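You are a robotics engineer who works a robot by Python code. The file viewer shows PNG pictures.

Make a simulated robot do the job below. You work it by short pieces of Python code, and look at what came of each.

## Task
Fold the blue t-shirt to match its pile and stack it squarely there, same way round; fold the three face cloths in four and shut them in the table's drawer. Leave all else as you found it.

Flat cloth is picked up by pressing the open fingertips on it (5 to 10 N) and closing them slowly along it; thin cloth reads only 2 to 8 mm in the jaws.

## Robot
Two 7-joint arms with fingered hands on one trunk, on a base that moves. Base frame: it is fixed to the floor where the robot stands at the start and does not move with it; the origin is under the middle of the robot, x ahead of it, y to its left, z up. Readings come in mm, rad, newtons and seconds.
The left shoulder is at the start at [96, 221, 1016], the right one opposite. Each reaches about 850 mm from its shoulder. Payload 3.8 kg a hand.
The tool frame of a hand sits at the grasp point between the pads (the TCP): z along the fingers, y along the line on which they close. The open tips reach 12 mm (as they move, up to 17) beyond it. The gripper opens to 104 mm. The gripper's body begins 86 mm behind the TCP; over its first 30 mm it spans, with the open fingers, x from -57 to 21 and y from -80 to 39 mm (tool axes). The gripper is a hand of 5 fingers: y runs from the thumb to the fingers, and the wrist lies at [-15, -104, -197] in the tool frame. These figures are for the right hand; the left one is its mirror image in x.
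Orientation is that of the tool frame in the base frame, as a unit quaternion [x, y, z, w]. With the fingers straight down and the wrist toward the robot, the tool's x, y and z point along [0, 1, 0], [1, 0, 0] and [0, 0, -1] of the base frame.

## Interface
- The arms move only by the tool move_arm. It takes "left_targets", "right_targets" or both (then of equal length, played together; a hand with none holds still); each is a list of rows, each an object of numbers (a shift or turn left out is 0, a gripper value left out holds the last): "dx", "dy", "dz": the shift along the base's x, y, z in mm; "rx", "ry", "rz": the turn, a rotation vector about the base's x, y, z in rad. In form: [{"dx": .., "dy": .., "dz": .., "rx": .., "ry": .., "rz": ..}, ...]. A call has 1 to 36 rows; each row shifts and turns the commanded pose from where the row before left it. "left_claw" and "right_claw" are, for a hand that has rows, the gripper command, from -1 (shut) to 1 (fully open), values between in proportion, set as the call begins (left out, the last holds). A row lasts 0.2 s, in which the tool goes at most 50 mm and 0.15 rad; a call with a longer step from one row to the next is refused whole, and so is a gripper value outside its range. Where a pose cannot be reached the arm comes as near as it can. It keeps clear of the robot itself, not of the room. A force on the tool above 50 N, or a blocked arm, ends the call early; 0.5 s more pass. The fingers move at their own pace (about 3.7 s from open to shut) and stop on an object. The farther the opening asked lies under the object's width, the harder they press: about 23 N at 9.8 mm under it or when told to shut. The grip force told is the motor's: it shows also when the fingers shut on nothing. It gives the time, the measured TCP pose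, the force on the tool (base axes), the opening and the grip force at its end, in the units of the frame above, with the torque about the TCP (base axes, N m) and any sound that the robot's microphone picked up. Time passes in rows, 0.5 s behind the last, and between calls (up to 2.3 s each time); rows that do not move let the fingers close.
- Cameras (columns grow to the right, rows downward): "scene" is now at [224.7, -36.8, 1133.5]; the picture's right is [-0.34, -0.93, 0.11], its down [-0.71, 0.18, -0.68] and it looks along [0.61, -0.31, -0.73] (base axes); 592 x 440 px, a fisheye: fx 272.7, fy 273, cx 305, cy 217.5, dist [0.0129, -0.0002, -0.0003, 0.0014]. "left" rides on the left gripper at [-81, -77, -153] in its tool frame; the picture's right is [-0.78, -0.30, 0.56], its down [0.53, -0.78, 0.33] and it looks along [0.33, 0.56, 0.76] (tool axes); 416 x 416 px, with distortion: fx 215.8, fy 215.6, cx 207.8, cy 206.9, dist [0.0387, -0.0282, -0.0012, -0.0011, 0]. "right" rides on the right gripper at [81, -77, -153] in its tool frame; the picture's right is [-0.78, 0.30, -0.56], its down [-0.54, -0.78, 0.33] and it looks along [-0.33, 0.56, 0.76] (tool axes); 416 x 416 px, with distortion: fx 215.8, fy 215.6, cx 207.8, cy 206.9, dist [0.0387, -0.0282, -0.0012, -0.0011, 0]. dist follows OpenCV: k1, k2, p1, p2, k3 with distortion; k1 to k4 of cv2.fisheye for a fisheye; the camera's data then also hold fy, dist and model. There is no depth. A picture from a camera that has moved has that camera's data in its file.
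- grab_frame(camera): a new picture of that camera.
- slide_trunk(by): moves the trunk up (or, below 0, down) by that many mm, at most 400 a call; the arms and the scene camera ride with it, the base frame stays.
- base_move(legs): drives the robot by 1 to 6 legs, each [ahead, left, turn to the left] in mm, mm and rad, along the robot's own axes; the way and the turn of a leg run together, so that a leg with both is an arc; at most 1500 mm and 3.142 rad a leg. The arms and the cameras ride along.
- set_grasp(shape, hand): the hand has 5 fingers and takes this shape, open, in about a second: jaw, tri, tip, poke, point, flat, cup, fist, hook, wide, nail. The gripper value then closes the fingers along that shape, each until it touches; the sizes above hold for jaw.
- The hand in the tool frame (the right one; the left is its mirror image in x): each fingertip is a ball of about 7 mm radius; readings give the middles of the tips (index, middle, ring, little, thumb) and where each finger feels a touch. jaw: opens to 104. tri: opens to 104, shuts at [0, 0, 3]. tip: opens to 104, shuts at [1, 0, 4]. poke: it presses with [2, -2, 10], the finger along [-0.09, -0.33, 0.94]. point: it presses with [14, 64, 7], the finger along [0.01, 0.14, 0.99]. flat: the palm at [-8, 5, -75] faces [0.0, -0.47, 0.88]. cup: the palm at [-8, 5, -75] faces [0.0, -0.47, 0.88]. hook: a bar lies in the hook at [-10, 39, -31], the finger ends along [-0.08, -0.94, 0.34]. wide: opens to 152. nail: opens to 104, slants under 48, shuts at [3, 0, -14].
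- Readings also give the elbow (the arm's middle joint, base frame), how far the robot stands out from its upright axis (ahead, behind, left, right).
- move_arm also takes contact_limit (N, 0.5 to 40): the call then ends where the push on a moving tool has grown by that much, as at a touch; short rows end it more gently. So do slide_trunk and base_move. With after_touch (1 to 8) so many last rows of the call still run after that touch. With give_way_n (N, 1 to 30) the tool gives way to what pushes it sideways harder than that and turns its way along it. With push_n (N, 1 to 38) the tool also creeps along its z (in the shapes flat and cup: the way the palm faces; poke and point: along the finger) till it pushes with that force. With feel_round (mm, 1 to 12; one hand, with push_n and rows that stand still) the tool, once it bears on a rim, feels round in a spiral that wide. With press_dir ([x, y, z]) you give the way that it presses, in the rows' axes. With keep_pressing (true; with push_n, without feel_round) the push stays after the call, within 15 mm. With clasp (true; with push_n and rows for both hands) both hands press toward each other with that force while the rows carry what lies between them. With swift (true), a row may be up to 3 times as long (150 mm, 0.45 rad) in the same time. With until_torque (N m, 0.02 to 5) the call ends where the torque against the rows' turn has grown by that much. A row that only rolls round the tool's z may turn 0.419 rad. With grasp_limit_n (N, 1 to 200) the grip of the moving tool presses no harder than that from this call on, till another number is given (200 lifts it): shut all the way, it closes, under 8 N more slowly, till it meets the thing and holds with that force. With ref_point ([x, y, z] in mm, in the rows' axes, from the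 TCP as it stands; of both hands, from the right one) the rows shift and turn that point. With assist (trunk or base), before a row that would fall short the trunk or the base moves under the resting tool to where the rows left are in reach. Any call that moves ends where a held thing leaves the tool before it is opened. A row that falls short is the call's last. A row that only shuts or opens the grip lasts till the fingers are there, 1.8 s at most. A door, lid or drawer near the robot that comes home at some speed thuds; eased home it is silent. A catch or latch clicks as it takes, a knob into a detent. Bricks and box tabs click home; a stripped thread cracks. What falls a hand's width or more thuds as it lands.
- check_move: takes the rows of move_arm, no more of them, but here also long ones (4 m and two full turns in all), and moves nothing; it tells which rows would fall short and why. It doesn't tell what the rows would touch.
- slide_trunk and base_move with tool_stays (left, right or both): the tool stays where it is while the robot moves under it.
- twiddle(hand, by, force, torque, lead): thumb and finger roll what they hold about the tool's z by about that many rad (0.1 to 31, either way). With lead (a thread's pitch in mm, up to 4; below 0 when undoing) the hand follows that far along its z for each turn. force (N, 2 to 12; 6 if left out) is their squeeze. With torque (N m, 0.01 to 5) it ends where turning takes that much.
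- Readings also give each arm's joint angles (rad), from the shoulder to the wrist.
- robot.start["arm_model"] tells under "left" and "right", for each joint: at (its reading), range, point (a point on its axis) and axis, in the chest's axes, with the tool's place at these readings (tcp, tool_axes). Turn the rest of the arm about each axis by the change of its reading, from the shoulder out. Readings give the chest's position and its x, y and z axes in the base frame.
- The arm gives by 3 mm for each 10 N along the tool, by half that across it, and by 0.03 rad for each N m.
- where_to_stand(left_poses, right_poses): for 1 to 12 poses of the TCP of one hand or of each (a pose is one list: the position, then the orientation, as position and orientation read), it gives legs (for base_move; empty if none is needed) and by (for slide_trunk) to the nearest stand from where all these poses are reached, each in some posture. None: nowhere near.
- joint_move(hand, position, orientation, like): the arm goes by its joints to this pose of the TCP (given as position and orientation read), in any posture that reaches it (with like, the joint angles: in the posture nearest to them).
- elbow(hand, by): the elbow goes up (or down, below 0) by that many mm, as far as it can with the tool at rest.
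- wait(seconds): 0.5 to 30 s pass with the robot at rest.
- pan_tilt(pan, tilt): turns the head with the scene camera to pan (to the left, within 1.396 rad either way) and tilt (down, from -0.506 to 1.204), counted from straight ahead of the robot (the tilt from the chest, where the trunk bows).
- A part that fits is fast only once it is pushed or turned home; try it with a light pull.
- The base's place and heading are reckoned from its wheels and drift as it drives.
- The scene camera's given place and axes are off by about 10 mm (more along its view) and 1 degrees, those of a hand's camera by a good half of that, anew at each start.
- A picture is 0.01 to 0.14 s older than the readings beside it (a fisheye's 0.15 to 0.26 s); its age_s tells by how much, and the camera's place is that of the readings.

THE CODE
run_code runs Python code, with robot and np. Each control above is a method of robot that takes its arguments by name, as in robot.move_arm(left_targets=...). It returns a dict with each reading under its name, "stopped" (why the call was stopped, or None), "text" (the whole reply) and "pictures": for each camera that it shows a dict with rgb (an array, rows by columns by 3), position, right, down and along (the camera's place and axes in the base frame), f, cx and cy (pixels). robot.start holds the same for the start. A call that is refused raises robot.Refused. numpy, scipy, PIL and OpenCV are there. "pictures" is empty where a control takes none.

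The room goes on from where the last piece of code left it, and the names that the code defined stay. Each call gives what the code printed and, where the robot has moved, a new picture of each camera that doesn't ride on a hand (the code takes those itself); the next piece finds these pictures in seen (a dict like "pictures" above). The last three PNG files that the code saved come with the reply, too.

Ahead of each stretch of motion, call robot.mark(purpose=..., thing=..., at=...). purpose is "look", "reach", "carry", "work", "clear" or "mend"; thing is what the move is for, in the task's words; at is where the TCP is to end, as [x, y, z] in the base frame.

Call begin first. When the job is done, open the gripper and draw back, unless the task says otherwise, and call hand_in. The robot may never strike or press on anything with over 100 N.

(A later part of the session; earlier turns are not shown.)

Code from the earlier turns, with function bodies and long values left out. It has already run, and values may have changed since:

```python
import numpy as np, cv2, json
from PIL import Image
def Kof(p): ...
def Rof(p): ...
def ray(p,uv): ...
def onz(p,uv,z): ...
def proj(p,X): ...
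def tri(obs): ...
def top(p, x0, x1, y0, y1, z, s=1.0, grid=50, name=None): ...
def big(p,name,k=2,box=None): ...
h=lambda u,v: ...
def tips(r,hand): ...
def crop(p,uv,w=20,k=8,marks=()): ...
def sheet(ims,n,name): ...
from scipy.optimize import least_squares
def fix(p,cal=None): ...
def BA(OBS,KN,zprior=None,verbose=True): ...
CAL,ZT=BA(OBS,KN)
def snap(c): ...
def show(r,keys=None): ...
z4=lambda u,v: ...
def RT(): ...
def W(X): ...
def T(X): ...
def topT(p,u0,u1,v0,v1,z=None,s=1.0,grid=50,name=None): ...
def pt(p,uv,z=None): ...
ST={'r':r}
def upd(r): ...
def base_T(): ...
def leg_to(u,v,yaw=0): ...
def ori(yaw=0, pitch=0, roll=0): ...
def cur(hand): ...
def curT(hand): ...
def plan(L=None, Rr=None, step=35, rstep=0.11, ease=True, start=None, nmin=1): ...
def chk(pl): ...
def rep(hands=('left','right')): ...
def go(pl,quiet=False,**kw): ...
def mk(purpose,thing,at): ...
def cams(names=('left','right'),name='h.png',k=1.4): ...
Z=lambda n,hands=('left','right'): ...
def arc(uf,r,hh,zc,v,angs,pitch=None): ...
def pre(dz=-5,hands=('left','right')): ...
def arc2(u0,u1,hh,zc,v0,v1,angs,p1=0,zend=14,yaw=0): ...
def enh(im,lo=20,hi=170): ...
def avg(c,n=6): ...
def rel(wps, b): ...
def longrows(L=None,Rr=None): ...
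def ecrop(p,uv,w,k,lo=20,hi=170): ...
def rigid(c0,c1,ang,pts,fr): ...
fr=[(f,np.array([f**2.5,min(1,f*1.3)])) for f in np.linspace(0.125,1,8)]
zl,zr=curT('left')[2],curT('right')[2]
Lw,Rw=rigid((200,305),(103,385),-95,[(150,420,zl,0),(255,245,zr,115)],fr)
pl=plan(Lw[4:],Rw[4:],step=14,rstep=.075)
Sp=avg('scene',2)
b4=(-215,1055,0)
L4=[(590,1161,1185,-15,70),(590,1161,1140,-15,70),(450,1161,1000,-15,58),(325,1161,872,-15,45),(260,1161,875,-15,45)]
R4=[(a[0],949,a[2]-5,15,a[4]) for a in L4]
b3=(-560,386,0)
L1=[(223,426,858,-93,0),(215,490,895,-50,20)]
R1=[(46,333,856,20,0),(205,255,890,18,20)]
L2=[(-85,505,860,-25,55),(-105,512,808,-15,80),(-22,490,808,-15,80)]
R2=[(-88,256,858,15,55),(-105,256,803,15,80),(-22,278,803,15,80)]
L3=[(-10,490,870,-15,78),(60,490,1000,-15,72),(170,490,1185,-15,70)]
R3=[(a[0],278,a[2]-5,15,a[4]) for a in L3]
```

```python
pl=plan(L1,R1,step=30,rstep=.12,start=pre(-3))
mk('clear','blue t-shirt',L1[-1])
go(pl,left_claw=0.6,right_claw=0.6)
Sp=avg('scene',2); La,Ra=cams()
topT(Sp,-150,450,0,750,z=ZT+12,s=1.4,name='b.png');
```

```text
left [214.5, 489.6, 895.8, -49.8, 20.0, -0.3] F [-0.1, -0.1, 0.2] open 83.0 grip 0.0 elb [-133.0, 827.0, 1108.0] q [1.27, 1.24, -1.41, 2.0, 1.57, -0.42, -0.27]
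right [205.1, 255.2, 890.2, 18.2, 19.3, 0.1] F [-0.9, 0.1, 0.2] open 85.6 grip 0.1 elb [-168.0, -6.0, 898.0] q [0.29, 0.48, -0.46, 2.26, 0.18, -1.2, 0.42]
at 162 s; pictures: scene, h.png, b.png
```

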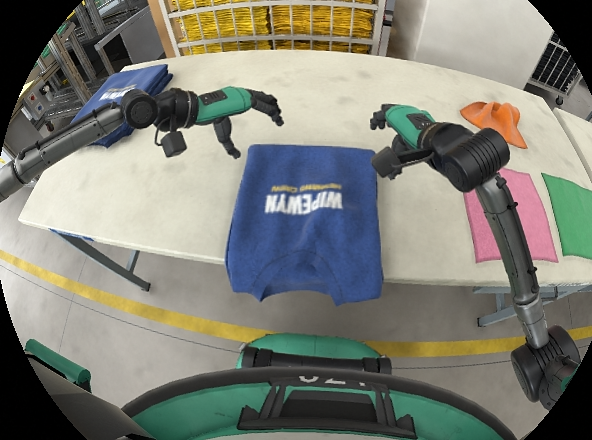

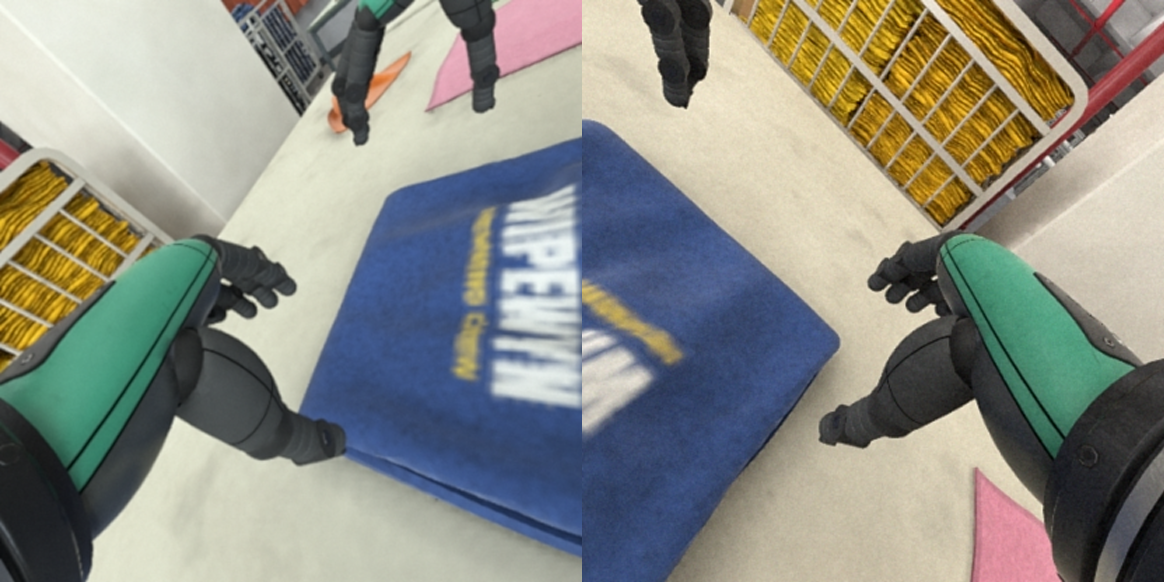

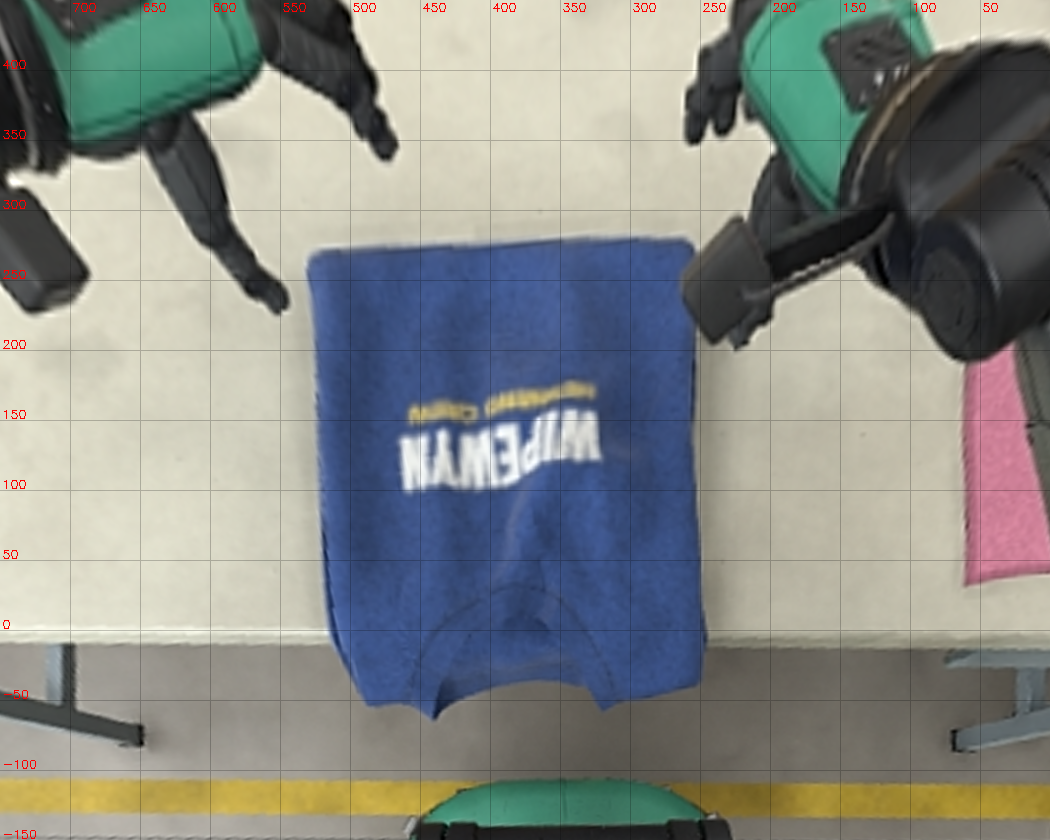

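```python
mk('reach','blue t-shirt',(-105,512,808))
r=upd(robot.base_move(legs=[leg_to(-560,384,0)])); print(base_T())
pl=plan(L2[:2],R2[:2],step=30,rstep=.12); chk(pl)
go(pl)
Sp=avg('scene',3); La,Ra=avg('left',3),avg('right',3)
Image.fromarray(np.hstack([cv2.resize(p['rgb'],None,fx=1.5,fy=1.5,interpolation=cv2.INTER_CUBIC) for p in(La,Ra)])).save('h.png')
big(Sp,'a.png',6,(220,70,420,200))
```

```text
(np.float64(-560.4), np.float64(382.0), np.float64(0.001))
every row is in reach
left [-105.8, 512.4, 808.9, -16.3, 80.0, 1.4] F [0.4, -2.6, 0.5] open 83.0 grip 0.1 elb [-606.0, 581.0, 878.0] q [-0.3, -0.08, 0.0, 1.66, -0.4, 0.86, 0.34]
right [-105.4, 255.9, 803.7, 14.7, 80.2, 0.4] F [-5.0, -0.2, 0.3] open 85.6 grip 0.1 elb [-602.0, 163.0, 876.0] q [-0.29, 0.01, -0.07, 1.64, -0.24, 0.85, 0.23]
at 167 s; pictures: scene, h.png, a.png
```

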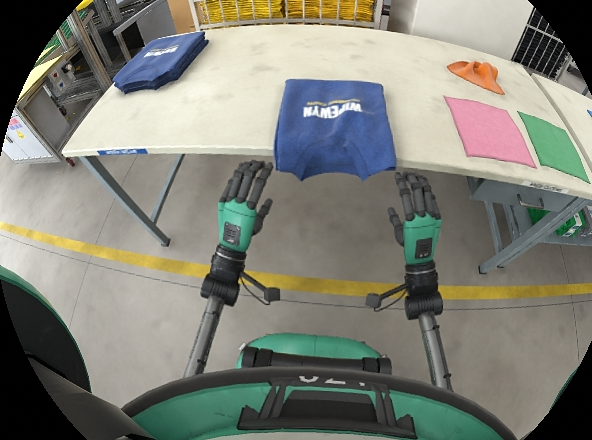

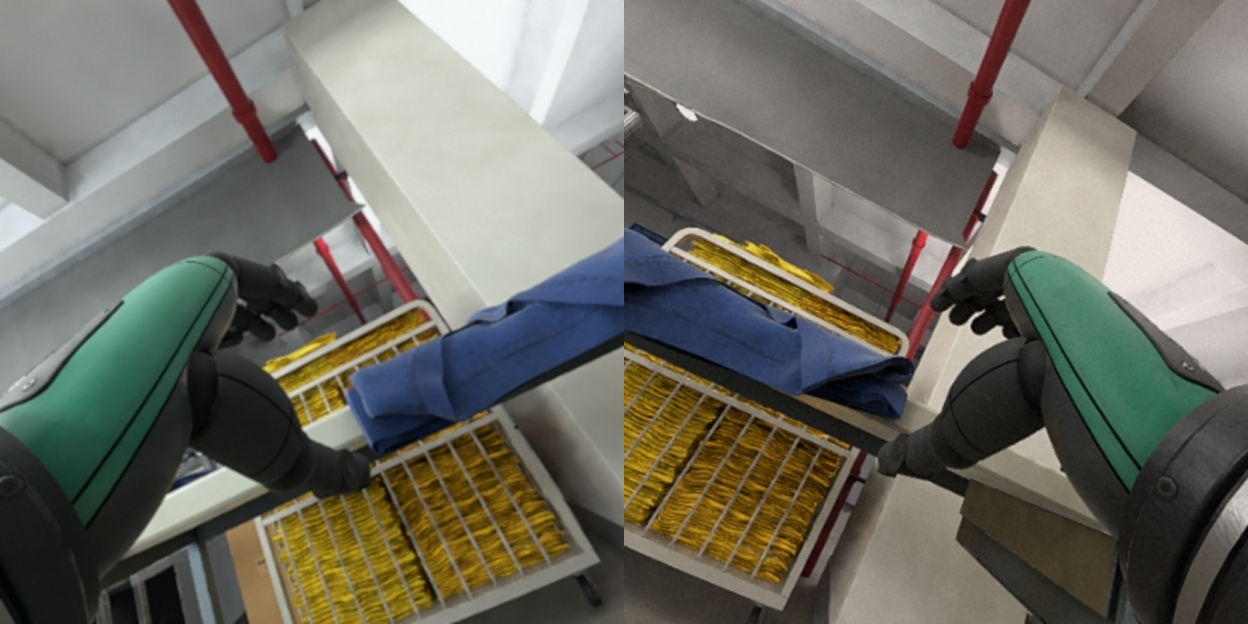

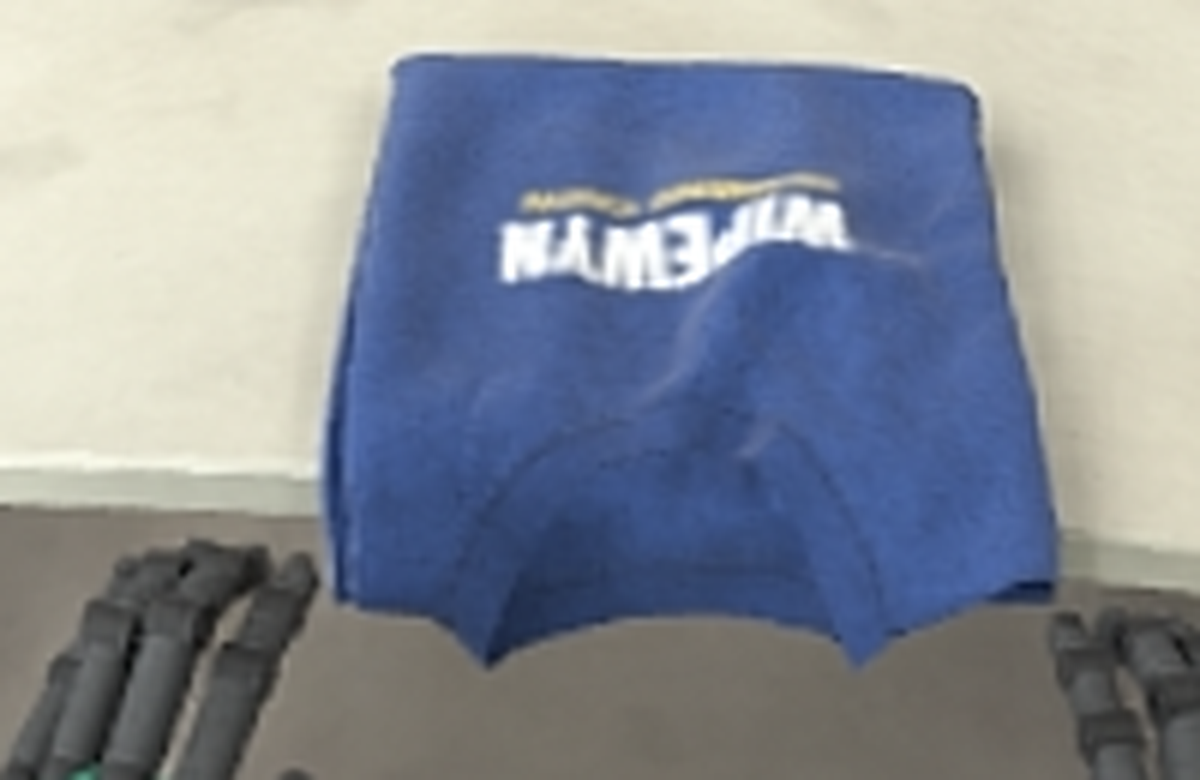

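```python
sc=lambda u,v,k,o=(0,0):(o[0]+(u+.5)/k-.5,o[1]+(v+.5)/k-.5)
fS,fL,fR=fix(Sp),fix(La),fix(Ra)
def triT(obs):
    X,res=tri(obs); return T(X).round(0),res
print('L hem',triT([(fS,sc(338,602,6,(220,70))),(fL,sc(378,455,1.5))]))
print('L sh',triT([(fS,sc(356,605,6,(220,70))),(fL,sc(372,417,1.5))]))
print('L col',triT([(fS,sc(490,668,6,(220,70))),(fL,sc(457,421,1.5))]))
print('R hem',triT([(fS,sc(1055,602,6,(220,70))),(fR,sc(276,418,1.5))]))
print('R sh',triT([(fS,sc(1052,580,6,(220,70))),(fR,sc(288,368,1.5))]))
print('R col',triT([(fS,sc(862,670,6,(220,70))),(fR,sc(175,395,1.5))]))
print('edge',pt(Sp,[sc(150,470,6,(220,70)),sc(1130,540,6,(220,70))],ZT).round(0))
Image.fromarray(np.hstack([ecrop(La,(265,270),50,6,10,170),ecrop(Ra,(160,255),50,6,10,150)])).save('a.png')
print(robot.wait(seconds=0.5)['text'][:900])
```

```text
L hem (array([-24., 511., 759.]), array([1., 1.]))
L sh (array([-44., 500., 782.]), array([0.2, 0.2]))
L col (array([-50., 451., 758.]), array([0.7, 0.7]))
R hem (array([-16., 244., 783.]), array([2.2, 2.2]))
R sh (array([-38., 255., 819.]), array([1.6, 1.6]))
R col (array([-45., 317., 766.]), array([3.9, 3.9]))
edge [[  1. 585. 803.]
 [  2. 215. 803.]]
t: 167.9
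left_position: [574.3, 522.9, 809.0]
left_orientation: [0.645, 0.413, 0.349, 0.54]
left_force: [0.0, -2.5, 0.3]
left_mean force: [0.11, -2.45, 0.53]
left_moment: [-0.14, 0.13, 0.28]
left_opening: 83.0
left_finger_force: 0.0
left_shape: jaw
left_fingertips: [[-6.3, 49.2, 3.3], [11.0, 49.2, 4.0], [28.2, 48.9, -0.1], [42.7, 49.2, -15.0], [-0.1, -50.0, 3.5]]
left_joint angles: [-0.3, -0.082, 0.002, 1.663, -0.403, 0.855, 0.342]
left_elbow: [92.0, 674.0, 878.0]
right_position: [531.6, 270.0, 803.7]
right_orientation: [0.515, 0.566, 0.476, 0.433]
right_force: [-5.0, 0.8, 0.3]
right_mean force: [-5.04, 0.73, 0.27]
right_moment: [0.02, 0.27, -0.24]
right_opening: 85.6
right_finger_force: 0.0
right_shape: jaw
right_fingertips: [[5.4, 49.0, 3.7], [-11.6, 48.4, 3.7], [-28.5, 48.6, -0.5], [-42.6, 48.6, -15.1], [0.8, -49.5, 3.2]]
right_joint angles: [-0.291, 0.007, -0.072, 1.639, -0.243, 0.84
at 168 s; pictures: scene, a.png
```

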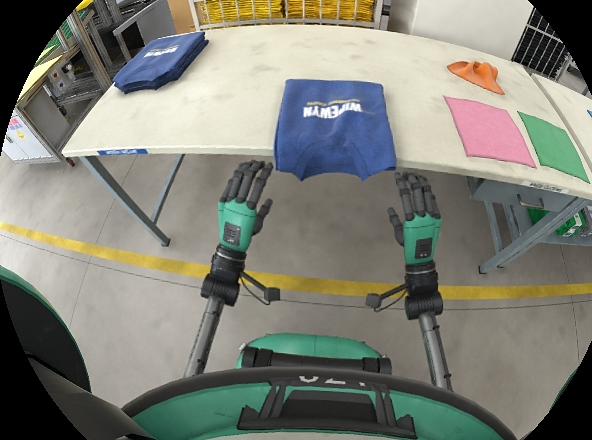

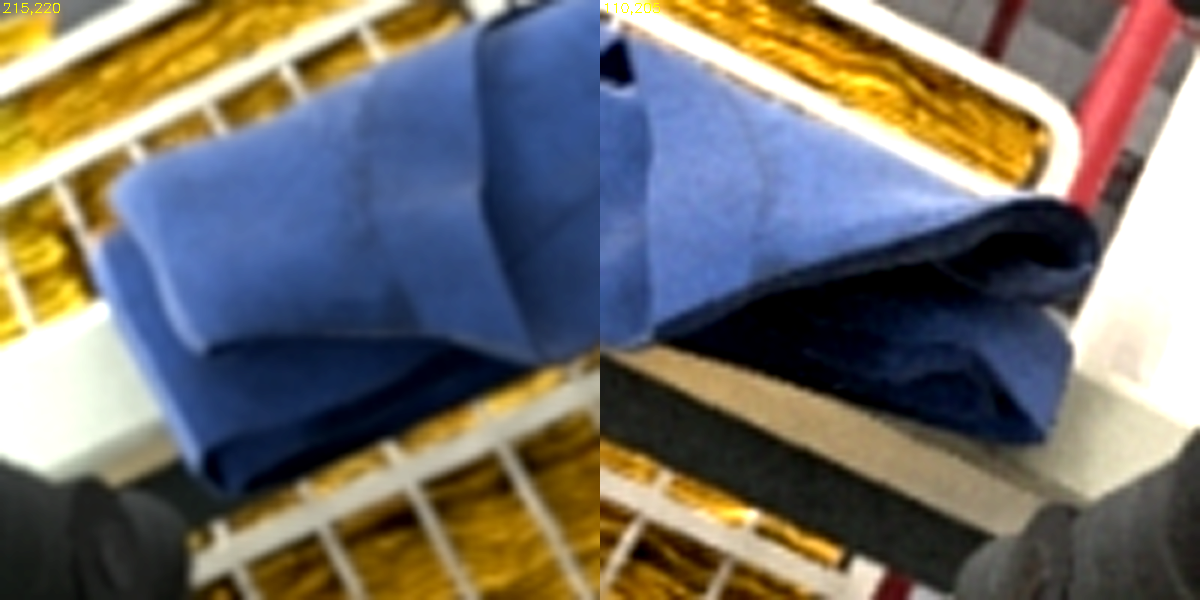

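```python
mk('reach','blue t-shirt',(-15,484,795))
upd(robot.set_grasp(shape='tri',hand='left')); r=upd(robot.set_grasp(shape='tri',hand='right'))
print(r['left_fingertips'],r['right_fingertips'],r['left_opening'])
pl=plan([(-70,497,799,-15,86),(-16,484,797,-15,88)],None,step=16); chk(pl)
go(pl,contact_limit=6)
print(T(tips(ST['r'],'left')).round(0))
Sp=avg('scene',2); La,Ra=cams()
big(Sp,'a.png',6,(220,70,420,220))
```

```text
[[-8.7, 57.5, 3.4], [8.7, 59.7, 4.3], [24.2, -7.4, -55.5], [35.9, -7.7, -61.5], [0.2, -59.3, 2.4]] [[8.1, 55.4, 4.2], [-8.7, 58.9, 4.3], [-25.0, -6.6, -52.6], [-36.3, -8.4, -54.7], [1.7, -58.8, 2.1]] 103.6
every row is in reach
left [-15.7, 483.8, 796.1, -8.3, 87.7, -6.5] F [0.3, -2.6, 0.6] open 103.6 grip 0.0 elb [-485.0, 615.0, 864.0] q [0.12, 0.06, -0.26, 1.16, 0.05, 1.04, 0.02]
[[-12. 474. 853.]
 [ -7. 491. 856.]
 [-64. 521. 791.]
 [-66. 534. 791.]
 [-16. 484. 737.]]
at 178 s; pictures: scene, h.png, a.png
```

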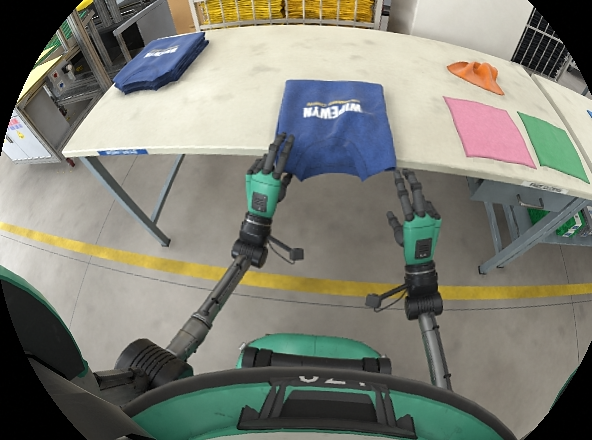

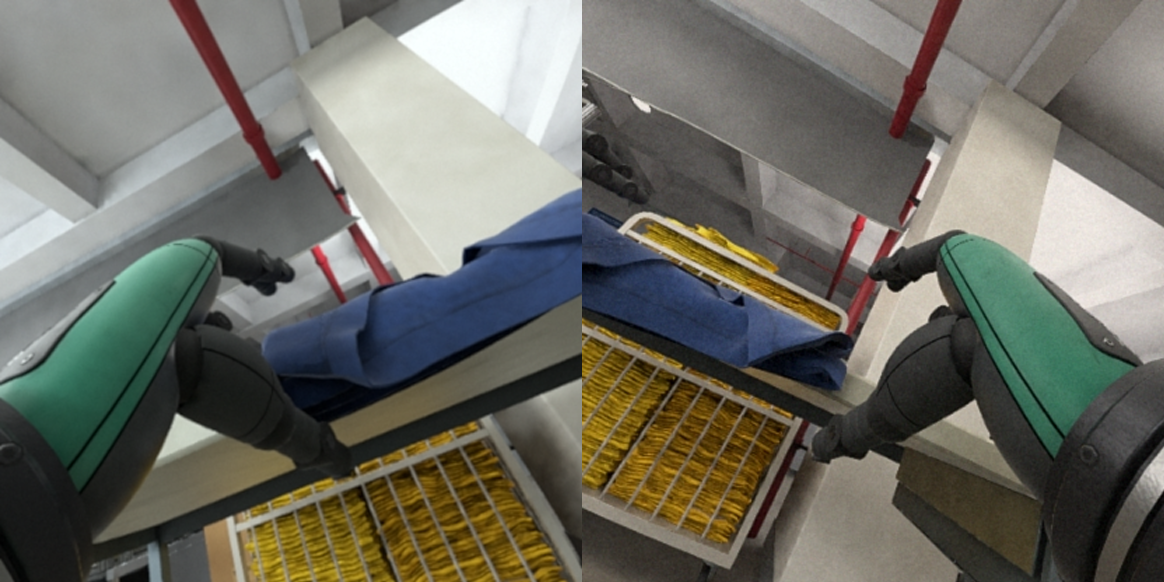

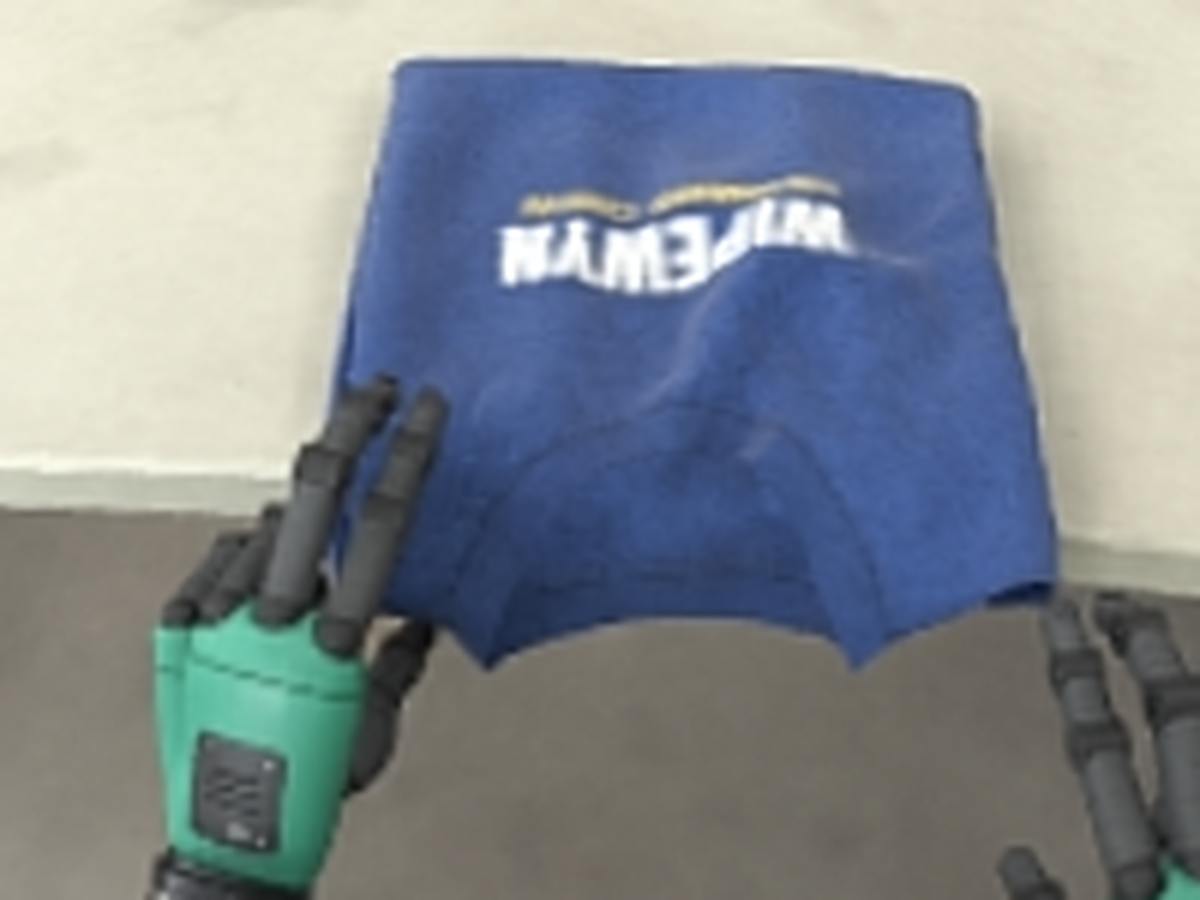

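```python
def curE(hand,yaw):
    # Euler triple near the given yaw, for level hands
    c=curT(hand); R_=cur(hand)[1]
    s=least_squares(lambda e:np.r_[(ori(*e)*R_.inv()).as_rotvec()*57.3,(e[0]-yaw)*0.15],[yaw,c[4],0]); return np.r_[c[:3],s.x]
print(curE('left',-15).round(1))
pl=plan([(-13,484,803,-15,88),(-13,484,810,-15,86)],None,nmin=14,ease=False,start=dict(left=curE('left',-15)))
mk('work','blue t-shirt',(-13,484,810))
go(pl,left_claw=-1)
r=go(Z(2,['left']),left_claw=-1); print(r['left_fingertips'])
La,Ra=cams()
Image.fromarray(ecrop(avg('left',3),(235,250),60,6,10,170)).save('a.png')
```

```text
[-1.570e+01  4.838e+02  7.961e+02 -1.460e+01  8.770e+01 -2.000e-01]
left [-12.6, 483.3, 810.5, -14.5, 86.6, -0.7] F [0.5, -2.6, 0.6] open 13.8 grip 0.1 elb [-491.0, 627.0, 862.0] q [0.1, 0.1, -0.3, 1.27, 0.1, 0.95, 0.0]
left [-12.8, 483.5, 811.0, -14.5, 86.6, -0.7] F [0.4, -2.3, 2.7] open 0.0 grip 22.8 elb [-491.0, 627.0, 862.0] q [0.1, 0.1, -0.3, 1.27, 0.1, 0.95, 0.0]
[[-10.2, 3.6, 4.4], [7.2, 4.8, 4.8], [25.3, -6.3, -61.0], [36.2, -8.4, -65.6], [-1.1, -14.1, 3.9]]
at 187 s; pictures: scene, h.png, a.png
```

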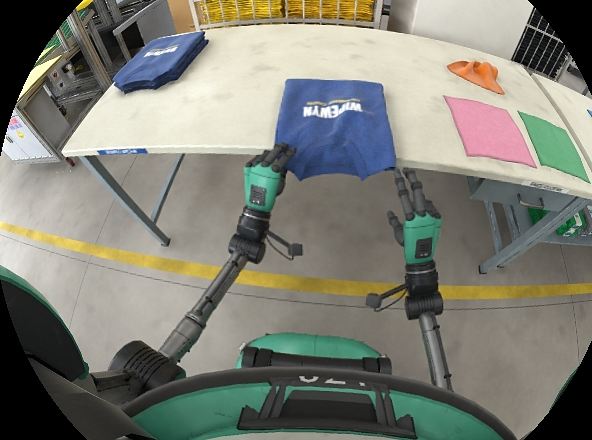

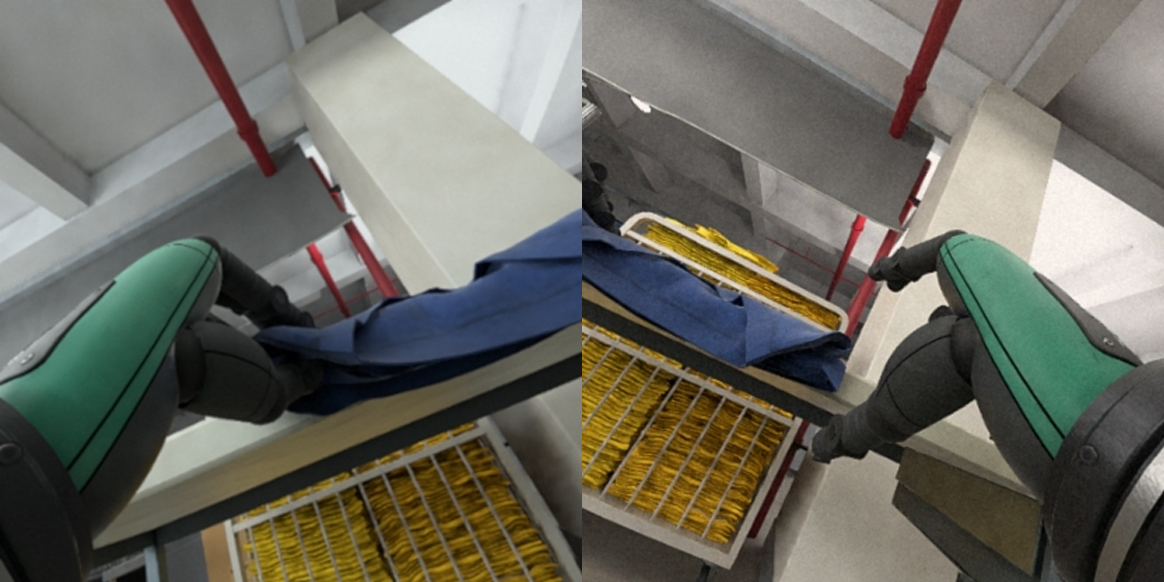

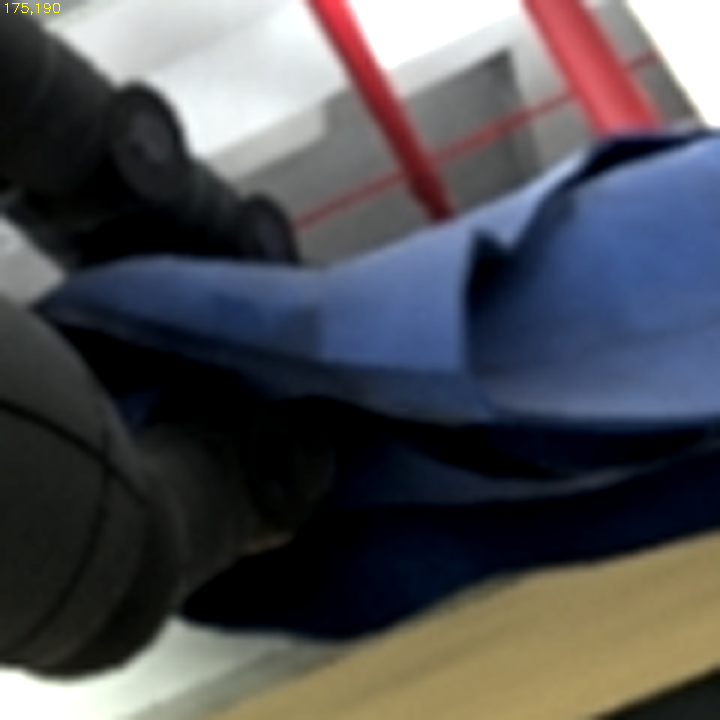

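```python
pl=plan([(-42,500,816,-15,84)],None,step=8,start=dict(left=curE('left',-15)))
mk('work','blue t-shirt',(-42,500,816))
go(pl)
La,Ra=avg('left',3),avg('right',3); Sp=avg('scene',2)
Image.fromarray(np.hstack([ecrop(La,(245,250),60,5,5,130),ecrop(Ra,(150,250),60,5,5,130)])).save('a.png')
big(Sp,'b.png',6,(220,70,420,220))
```

```text
left [-41.6, 500.5, 815.1, -14.4, 83.7, -1.0] F [0.8, -2.6, 0.5] open 0.0 grip 23.3 elb [-525.0, 659.0, 867.0] q [-0.01, 0.22, -0.34, 1.45, 0.23, 0.87, -0.07]
at 196 s; pictures: scene, a.png, b.png
```

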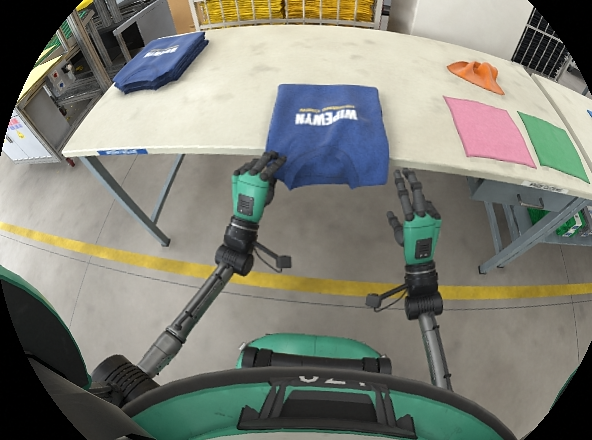

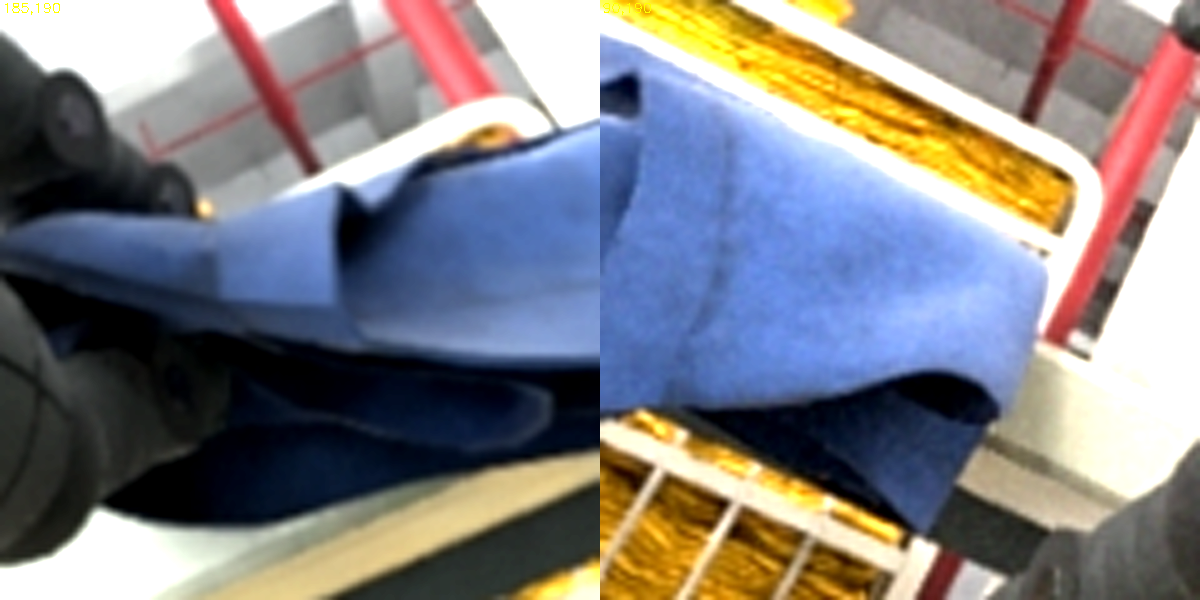

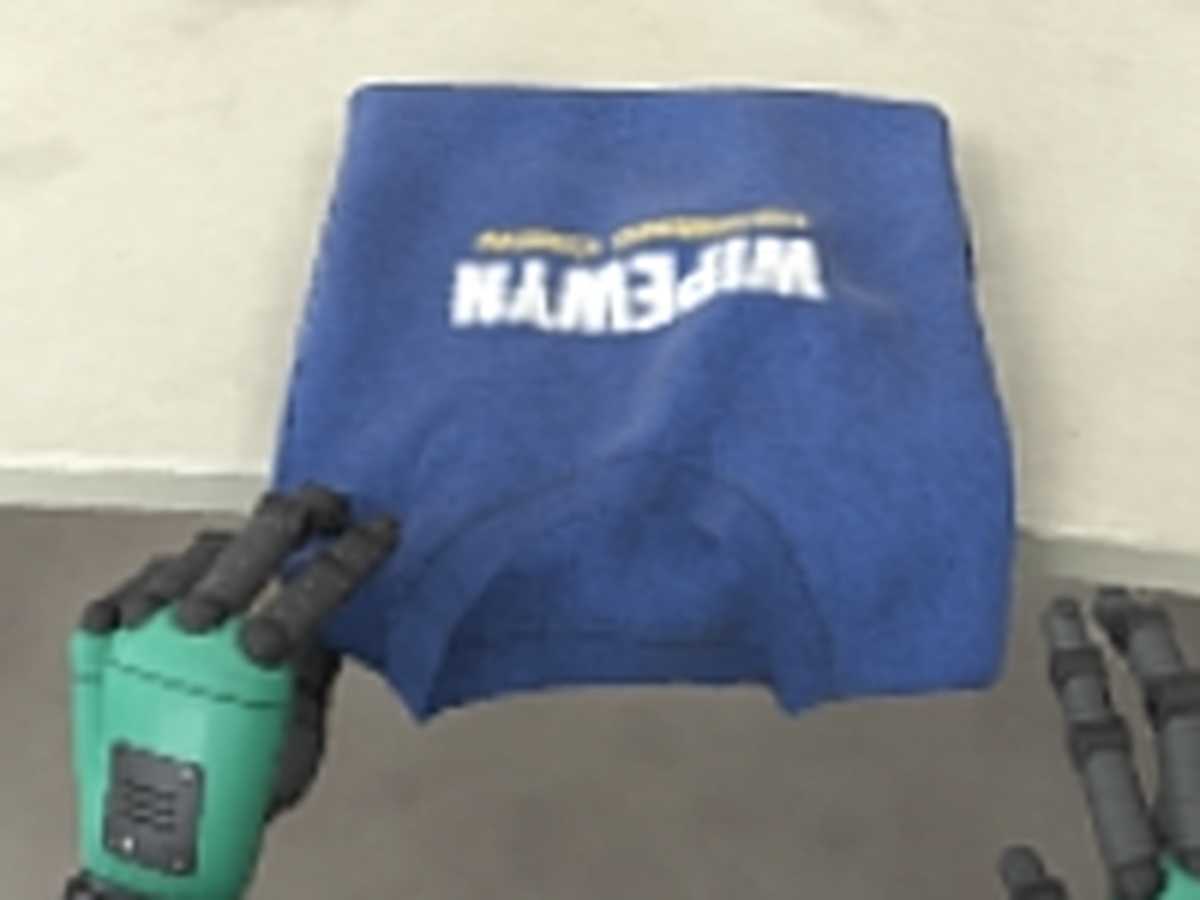

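```python
Ra=avg('right',3); fR=fix(Ra)
def rayT(p,uv,us):
    o=T(p['position']); d=RT().inv().apply(ray(p,uv)[0]); return [(o+d*(u-o[0])/d[0]).round(0).tolist() for u in us]
c5=lambda u,v:(90+(u-600+.5)/5-.5,190+(v+.5)/5-.5)
print(T(fR['position']).round(0))
print('hem corner',rayT(fR,c5(925,533),[-30,-20,-10]))
print('hem mid',rayT(fR,c5(780,490),[-30,-20,-10]))
print('shoulder corner',rayT(fR,c5(1000,415),[-60,-50,-40]))
print('top edge',rayT(fR,c5(1100,372),[1]),'low edge',rayT(fR,c5(1100,485),[1]))
print('beam top',rayT(fR,c5(1020,510),[20,40,60,80]),'beam bottom',rayT(fR,c5(990,572),[20,40,60,80]))
big(Ra,'a.png',2)
```

```text
[-293.  288.  756.]
hem corner [[-30.0, 270.0, 751.0], [-20.0, 269.0, 751.0], [-10.0, 268.0, 751.0]]
hem mid [[-30.0, 302.0, 747.0], [-20.0, 302.0, 747.0], [-10.0, 303.0, 746.0]]
shoulder corner [[-60.0, 269.0, 777.0], [-50.0, 268.0, 778.0], [-40.0, 267.0, 779.0]]
top edge [[1.0, 244.0, 803.0]] low edge [[1.0, 232.0, 778.0]]
beam top [[20.0, 246.0, 765.0], [40.0, 243.0, 765.0], [60.0, 241.0, 766.0], [80.0, 238.0, 766.0]] beam bottom [[20.0, 246.0, 748.0], [40.0, 244.0, 748.0], [60.0, 241.0, 747.0], [80.0, 238.0, 747.0]]
at 200 s; pictures: a.png
```

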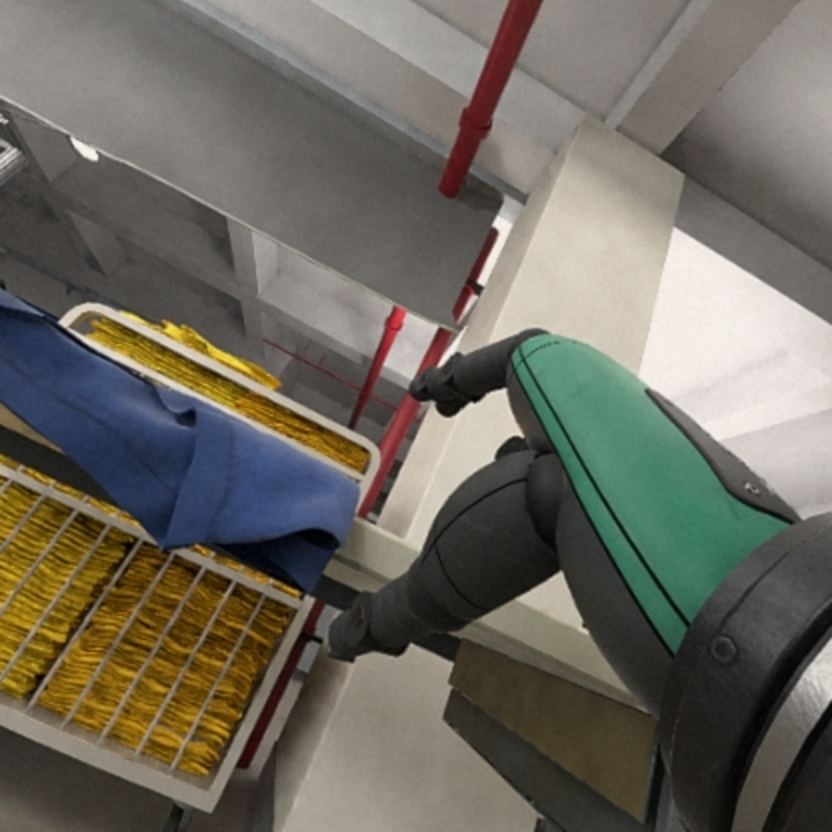

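```python
pl=plan(None,[(-70,278,795,15,86),(6,291,793,15,88)],step=20,start=dict(right=curE('right',15))); chk(pl)
mk('reach','blue t-shirt',(6,291,793))
r=go(pl)
print(T(tips(ST['r'],'right')).round(0))
La,Ra=cams()
```

```text
every row is in reach
right [6.1, 290.6, 792.7, 16.9, 87.9, -2.0] F [-5.5, -0.3, -0.1] open 96.7 grip 0.0 elb [-457.0, 154.0, 866.0] q [0.22, 0.06, -0.31, 1.05, 0.09, 1.06, -0.0]
[[  9. 301. 850.]
 [ 15. 284. 851.]
 [-41. 252. 788.]
 [-45. 240. 787.]
 [  5. 292. 734.]]
at 208 s; pictures: scene, h.png
```

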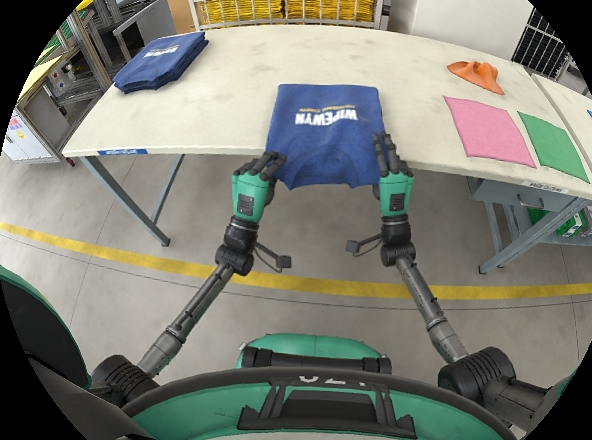

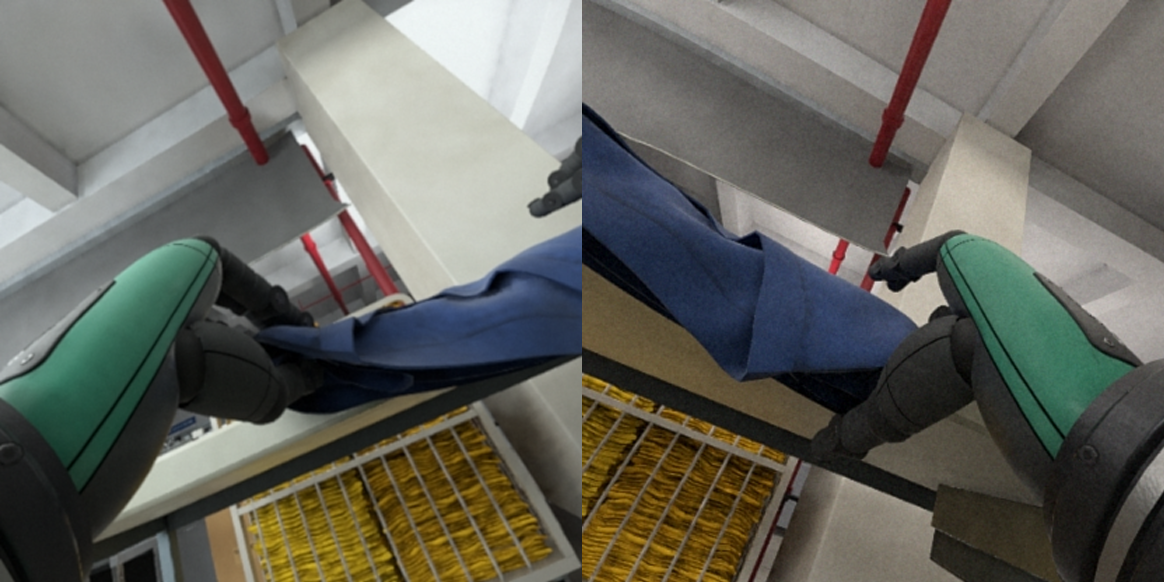

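```python
def rows_from(pts,ang):
    P_=np.array(pts,float); out=[]
    for i in range(len(P_)-1):
        d=W(P_[i+1])-W(P_[i]); out.append(dict(dx=float(d[0]),dy=float(d[1]),dz=float(d[2])))
    return out
t=np.arange(0,19)*0.2
us=np.interp(t,[0,.3,1.0,1.8,2.8,3.6],[6,5,-13,-25,-33,-35]); zs=np.interp(t,[0,.3,1.0,1.8,2.8,3.6],[793,793,797,802,808,811])
mk('work','blue t-shirt',(-35,291,811))
r=go({'right_targets':rows_from(np.c_[us,np.full(19,291),zs],0)},right_claw=-1)
r=go(Z(2,['right']),right_claw=-1); print(r['right_fingertips'])
La,Ra=avg('left',3),avg('right',3); Sp=avg('scene',2)
Image.fromarray(np.hstack([ecrop(La,(245,250),60,5,5,130),ecrop(Ra,(170,250),60,5,5,130)])).save('a.png')
big(Sp,'b.png',6,(220,70,420,220))
```

```text
right [-35.8, 290.4, 810.5, 12.2, 87.9, 2.6] F [-4.9, 0.5, 0.0] open 0.8 grip 23.5 elb [-505.0, 135.0, 863.0] q [0.05, 0.13, -0.35, 1.31, 0.17, 0.99, -0.07]
right [-35.6, 290.4, 810.5, 12.2, 87.9, 2.6] F [-4.9, 0.4, 0.1] open 0.8 grip 22.8 elb [-505.0, 135.0, 863.0] q [0.05, 0.13, -0.35, 1.31, 0.17, 0.99, -0.07]
[[12.0, 5.2, 5.2], [-7.5, 7.8, 4.3], [-25.3, -5.2, -66.0], [-37.5, -6.1, -70.0], [1.8, -11.5, 1.5]]
at 218 s; pictures: scene, a.png, b.png
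```

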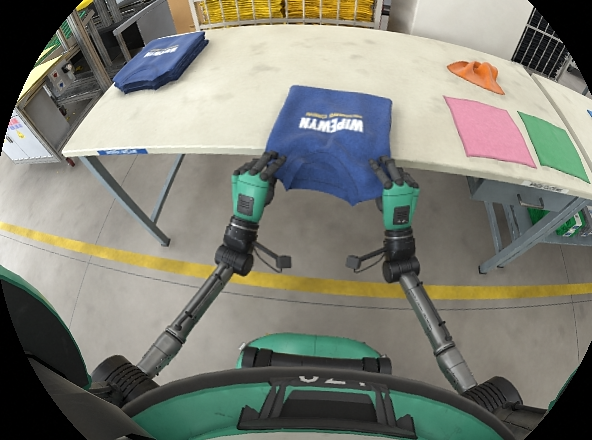

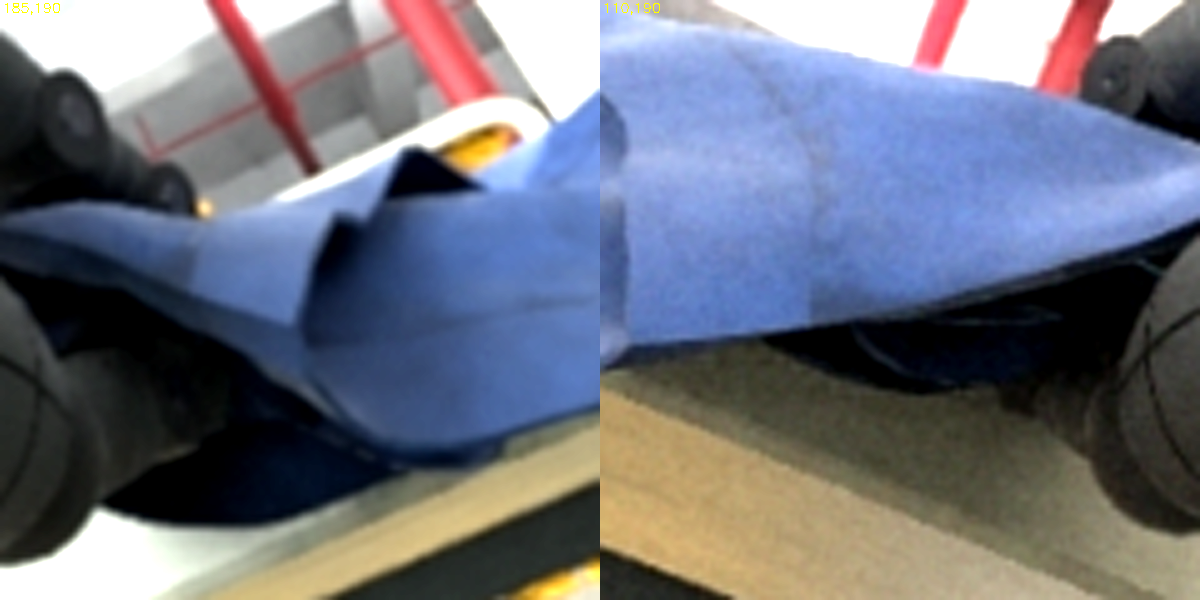

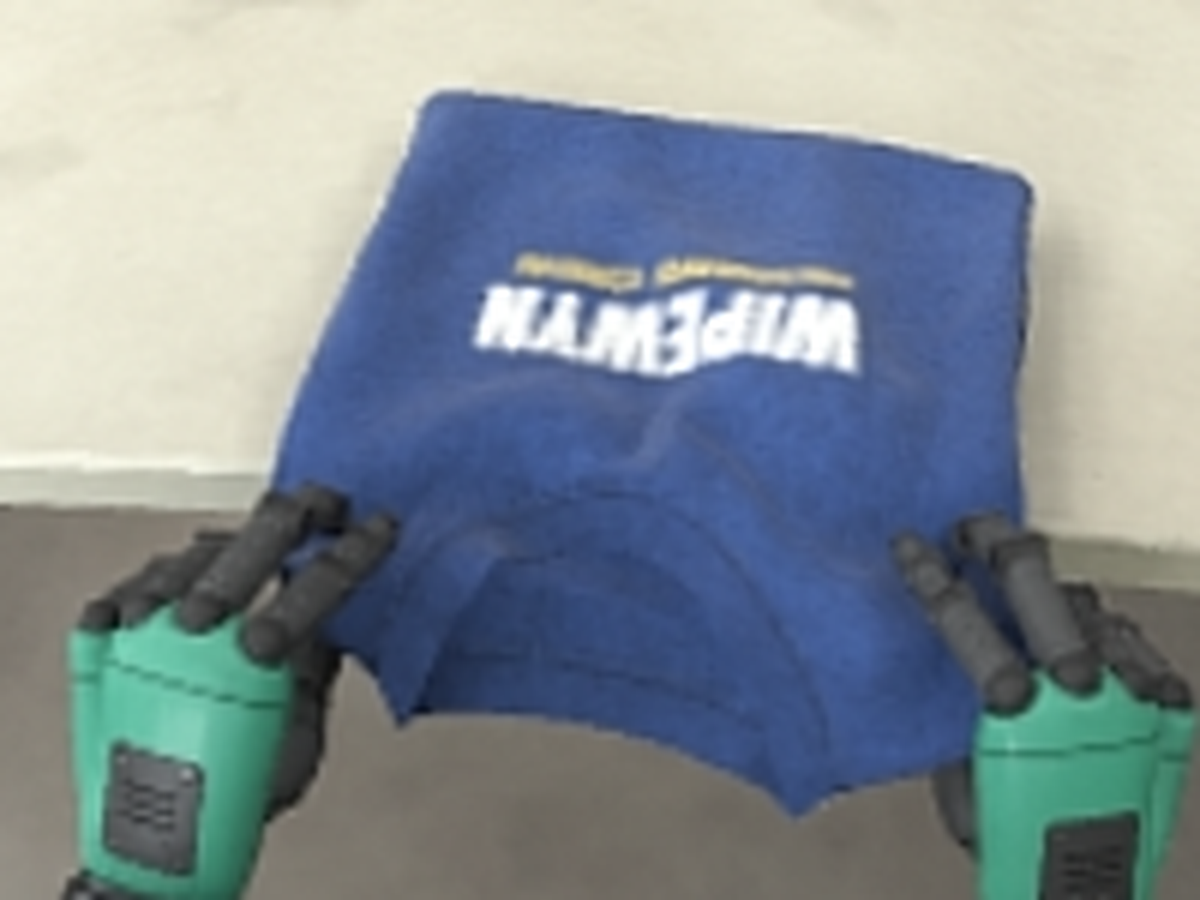

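```python
topT(Sp,-150,350,150,620,z=ZT+12,s=2,name='b.png')
c6=lambda u,v:sc(u,v,6,(220,70))
print('fold',pt(Sp,[c6(430,95),c6(730,125),c6(1030,183)],ZT+12).round(0))
print('collar',triT([(fix(Sp),c6(402,728)),(fix(La),(185+355/5,190+432/5))]))
print(pt(Sp,[c6(797,817),c6(965,765)],790).round(0))
Image.fromarray(np.hstack([cv2.resize(p['rgb'],None,fx=1.5,fy=1.5,interpolation=cv2.INTER_CUBIC) for p in(La,Ra)])).save('h.png')
```

```text
fold [[242. 510. 815.]
 [229. 371. 815.]
 [207. 235. 815.]]
collar (array([-94., 474., 777.]), array([1.6, 1.6]))
[[-126.  340.  790.]
 [ -99.  282.  790.]]
at 218 s; pictures: b.png, h.png
```

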